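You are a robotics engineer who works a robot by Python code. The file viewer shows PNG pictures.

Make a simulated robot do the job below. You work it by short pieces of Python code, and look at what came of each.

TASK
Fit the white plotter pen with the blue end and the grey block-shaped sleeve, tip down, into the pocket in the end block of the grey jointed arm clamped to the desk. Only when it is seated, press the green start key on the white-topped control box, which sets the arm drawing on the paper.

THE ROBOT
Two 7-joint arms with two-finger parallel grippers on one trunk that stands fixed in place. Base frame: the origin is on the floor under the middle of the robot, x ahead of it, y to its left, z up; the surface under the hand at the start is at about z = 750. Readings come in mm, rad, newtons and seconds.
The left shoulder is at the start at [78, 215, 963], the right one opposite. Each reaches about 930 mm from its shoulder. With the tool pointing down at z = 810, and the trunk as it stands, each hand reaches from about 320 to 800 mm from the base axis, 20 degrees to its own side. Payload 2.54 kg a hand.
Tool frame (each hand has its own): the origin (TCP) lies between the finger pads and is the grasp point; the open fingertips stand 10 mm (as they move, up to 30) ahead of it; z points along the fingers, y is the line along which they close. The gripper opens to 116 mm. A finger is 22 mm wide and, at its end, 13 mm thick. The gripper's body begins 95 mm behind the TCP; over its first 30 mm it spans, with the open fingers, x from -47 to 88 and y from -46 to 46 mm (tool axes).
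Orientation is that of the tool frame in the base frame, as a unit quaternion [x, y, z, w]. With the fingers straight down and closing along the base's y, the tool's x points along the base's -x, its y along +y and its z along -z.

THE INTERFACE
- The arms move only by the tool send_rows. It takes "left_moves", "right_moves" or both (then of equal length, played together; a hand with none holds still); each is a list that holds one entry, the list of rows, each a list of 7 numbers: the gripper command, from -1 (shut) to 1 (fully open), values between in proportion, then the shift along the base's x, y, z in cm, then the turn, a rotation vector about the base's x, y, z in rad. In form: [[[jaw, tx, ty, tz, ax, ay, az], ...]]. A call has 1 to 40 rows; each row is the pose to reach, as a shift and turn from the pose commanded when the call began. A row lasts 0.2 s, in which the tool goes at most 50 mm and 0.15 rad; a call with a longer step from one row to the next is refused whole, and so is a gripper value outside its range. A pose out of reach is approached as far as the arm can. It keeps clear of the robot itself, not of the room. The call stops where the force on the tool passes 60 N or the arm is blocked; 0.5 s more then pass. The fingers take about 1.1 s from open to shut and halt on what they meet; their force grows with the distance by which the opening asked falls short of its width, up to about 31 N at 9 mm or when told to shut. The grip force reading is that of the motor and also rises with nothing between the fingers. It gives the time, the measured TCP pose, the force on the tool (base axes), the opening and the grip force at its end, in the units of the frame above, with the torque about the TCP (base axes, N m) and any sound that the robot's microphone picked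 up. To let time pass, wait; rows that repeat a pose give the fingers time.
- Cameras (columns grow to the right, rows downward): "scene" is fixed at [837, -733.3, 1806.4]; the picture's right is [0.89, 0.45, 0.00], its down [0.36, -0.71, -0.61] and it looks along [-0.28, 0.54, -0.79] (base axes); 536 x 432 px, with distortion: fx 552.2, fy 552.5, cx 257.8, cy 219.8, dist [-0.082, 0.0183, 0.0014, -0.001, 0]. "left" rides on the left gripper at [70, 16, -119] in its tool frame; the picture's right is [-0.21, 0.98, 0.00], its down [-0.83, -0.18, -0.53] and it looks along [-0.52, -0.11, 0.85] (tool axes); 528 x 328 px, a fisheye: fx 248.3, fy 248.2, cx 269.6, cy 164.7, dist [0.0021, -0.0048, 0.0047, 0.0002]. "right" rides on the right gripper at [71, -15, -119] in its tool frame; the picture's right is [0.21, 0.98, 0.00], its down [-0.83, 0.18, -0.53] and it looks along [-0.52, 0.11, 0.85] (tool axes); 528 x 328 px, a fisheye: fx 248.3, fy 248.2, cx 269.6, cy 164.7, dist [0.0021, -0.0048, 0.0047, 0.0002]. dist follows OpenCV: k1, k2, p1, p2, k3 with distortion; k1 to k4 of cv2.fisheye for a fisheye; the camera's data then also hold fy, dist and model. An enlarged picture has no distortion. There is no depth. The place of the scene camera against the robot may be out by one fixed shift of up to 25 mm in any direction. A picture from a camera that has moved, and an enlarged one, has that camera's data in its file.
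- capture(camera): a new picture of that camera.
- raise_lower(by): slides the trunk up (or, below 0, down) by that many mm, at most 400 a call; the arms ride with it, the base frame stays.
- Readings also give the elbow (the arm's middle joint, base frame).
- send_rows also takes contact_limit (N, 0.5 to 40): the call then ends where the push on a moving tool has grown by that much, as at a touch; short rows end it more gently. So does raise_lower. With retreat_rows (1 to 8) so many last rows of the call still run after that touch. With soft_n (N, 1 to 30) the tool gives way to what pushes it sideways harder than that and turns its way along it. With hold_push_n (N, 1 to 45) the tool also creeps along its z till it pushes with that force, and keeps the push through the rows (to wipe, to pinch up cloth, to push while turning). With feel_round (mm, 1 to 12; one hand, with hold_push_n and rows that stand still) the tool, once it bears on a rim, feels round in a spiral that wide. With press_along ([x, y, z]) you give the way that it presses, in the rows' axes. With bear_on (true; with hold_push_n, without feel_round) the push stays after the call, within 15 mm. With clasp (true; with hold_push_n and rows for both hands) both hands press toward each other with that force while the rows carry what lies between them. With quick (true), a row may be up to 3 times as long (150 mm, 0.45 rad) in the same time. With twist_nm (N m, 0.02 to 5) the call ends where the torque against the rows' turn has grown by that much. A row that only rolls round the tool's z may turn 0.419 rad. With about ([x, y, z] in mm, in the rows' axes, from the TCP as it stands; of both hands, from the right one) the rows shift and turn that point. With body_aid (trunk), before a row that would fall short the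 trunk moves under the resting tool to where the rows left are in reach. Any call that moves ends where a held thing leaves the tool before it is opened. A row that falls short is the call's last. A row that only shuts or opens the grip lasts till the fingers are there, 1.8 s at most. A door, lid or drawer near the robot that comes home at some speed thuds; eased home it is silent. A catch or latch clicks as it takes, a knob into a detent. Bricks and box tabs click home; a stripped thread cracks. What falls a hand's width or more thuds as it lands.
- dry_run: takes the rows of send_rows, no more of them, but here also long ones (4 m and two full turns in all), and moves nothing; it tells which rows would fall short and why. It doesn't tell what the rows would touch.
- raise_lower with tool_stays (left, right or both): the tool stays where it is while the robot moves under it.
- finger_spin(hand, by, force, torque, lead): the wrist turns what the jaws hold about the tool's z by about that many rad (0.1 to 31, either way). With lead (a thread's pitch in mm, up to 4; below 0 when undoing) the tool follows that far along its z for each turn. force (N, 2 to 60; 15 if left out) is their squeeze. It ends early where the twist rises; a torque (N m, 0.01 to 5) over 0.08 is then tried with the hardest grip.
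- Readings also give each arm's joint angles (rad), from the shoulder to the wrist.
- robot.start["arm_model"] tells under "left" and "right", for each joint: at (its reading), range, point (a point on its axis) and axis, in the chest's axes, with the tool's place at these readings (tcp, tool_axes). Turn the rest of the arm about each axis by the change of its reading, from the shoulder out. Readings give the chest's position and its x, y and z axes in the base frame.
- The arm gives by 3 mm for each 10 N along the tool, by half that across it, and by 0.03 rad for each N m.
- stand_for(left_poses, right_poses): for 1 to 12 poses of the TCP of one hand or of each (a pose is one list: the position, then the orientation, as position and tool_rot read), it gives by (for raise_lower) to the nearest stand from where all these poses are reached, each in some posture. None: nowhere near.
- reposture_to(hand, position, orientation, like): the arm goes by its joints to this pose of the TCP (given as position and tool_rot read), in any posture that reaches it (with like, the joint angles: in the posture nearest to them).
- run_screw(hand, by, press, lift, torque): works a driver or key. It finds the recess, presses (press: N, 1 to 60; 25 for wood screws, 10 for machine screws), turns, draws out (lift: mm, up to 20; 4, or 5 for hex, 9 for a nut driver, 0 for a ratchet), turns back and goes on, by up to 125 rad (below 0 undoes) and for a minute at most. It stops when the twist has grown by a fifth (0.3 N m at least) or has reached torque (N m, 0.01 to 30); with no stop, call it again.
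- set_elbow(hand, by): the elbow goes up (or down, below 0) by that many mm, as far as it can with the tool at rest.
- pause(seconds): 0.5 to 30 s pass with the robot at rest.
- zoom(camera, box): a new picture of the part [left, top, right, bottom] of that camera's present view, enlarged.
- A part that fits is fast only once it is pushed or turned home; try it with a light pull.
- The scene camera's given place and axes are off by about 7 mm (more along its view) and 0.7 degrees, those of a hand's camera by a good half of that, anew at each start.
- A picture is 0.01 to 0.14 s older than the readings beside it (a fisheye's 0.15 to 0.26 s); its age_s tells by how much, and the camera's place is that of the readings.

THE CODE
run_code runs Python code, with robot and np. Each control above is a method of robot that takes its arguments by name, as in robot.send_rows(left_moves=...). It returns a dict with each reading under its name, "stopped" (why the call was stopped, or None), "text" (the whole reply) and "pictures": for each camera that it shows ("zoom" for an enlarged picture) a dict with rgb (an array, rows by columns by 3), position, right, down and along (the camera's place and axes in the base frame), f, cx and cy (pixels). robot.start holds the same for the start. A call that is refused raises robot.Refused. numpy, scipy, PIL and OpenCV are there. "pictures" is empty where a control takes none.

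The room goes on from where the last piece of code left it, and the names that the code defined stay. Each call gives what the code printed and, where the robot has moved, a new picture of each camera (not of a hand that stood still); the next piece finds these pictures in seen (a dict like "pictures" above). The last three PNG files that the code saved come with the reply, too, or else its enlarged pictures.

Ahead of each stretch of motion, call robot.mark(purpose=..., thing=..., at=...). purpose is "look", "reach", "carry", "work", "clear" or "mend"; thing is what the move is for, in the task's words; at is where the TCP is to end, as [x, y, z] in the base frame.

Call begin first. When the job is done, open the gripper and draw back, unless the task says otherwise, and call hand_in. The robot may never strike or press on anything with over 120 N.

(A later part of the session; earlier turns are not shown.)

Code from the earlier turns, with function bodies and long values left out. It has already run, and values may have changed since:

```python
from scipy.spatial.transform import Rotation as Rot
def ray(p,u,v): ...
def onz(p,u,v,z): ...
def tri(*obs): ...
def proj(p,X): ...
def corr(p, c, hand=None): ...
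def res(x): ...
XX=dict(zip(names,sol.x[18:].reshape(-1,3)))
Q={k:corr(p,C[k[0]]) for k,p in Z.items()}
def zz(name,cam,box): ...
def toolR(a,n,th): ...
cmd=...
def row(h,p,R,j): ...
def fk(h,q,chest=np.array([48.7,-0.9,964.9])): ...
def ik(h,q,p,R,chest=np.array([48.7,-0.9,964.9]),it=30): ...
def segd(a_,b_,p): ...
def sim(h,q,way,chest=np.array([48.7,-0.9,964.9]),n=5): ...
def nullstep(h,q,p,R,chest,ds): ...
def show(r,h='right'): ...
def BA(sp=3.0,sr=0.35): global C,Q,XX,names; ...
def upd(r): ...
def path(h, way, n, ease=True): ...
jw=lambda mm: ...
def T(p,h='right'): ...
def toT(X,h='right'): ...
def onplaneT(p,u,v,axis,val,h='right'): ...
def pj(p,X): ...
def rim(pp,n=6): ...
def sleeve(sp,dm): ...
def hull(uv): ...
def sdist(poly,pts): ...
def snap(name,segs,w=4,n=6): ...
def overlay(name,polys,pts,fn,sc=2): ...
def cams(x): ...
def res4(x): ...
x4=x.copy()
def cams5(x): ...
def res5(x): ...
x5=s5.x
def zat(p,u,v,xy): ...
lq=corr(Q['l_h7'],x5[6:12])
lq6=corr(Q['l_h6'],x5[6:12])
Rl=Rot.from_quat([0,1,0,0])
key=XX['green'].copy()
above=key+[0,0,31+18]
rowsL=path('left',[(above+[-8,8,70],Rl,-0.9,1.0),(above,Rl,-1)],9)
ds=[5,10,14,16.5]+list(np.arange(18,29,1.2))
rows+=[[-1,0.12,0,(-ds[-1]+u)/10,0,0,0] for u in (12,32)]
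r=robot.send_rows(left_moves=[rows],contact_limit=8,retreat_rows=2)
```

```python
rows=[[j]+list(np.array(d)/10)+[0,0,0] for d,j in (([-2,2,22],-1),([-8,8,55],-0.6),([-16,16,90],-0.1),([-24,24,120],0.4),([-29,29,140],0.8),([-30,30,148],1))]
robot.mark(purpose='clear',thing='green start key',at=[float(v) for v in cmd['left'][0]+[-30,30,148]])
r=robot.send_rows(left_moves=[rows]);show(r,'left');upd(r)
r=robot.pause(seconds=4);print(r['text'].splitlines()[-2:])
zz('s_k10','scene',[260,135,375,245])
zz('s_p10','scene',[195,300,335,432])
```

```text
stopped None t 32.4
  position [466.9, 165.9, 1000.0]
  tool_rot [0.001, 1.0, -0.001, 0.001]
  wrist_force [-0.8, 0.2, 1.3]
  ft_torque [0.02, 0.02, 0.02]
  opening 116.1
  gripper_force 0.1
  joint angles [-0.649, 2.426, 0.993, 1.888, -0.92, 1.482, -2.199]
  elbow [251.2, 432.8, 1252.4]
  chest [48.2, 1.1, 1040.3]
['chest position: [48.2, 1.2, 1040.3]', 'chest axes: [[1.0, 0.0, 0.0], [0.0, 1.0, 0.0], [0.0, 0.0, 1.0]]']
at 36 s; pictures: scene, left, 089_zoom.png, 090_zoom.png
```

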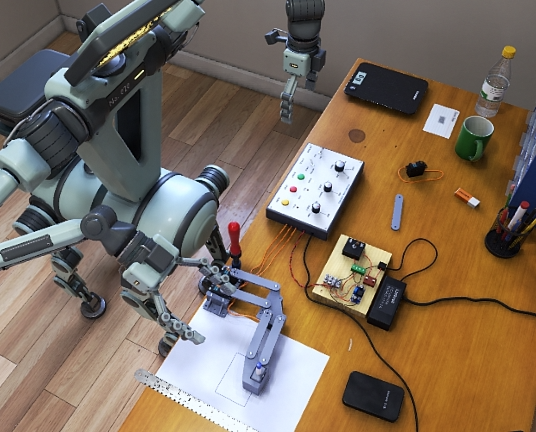

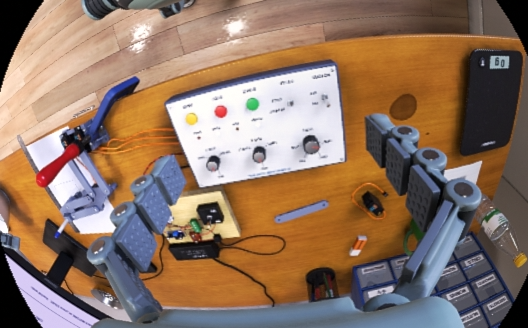

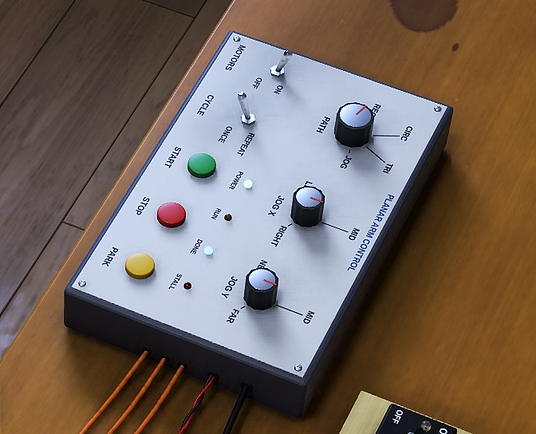

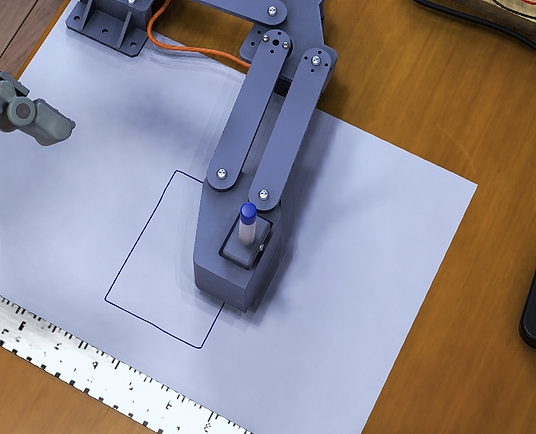

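Request:
hand_in()

```text
Handed in.
```

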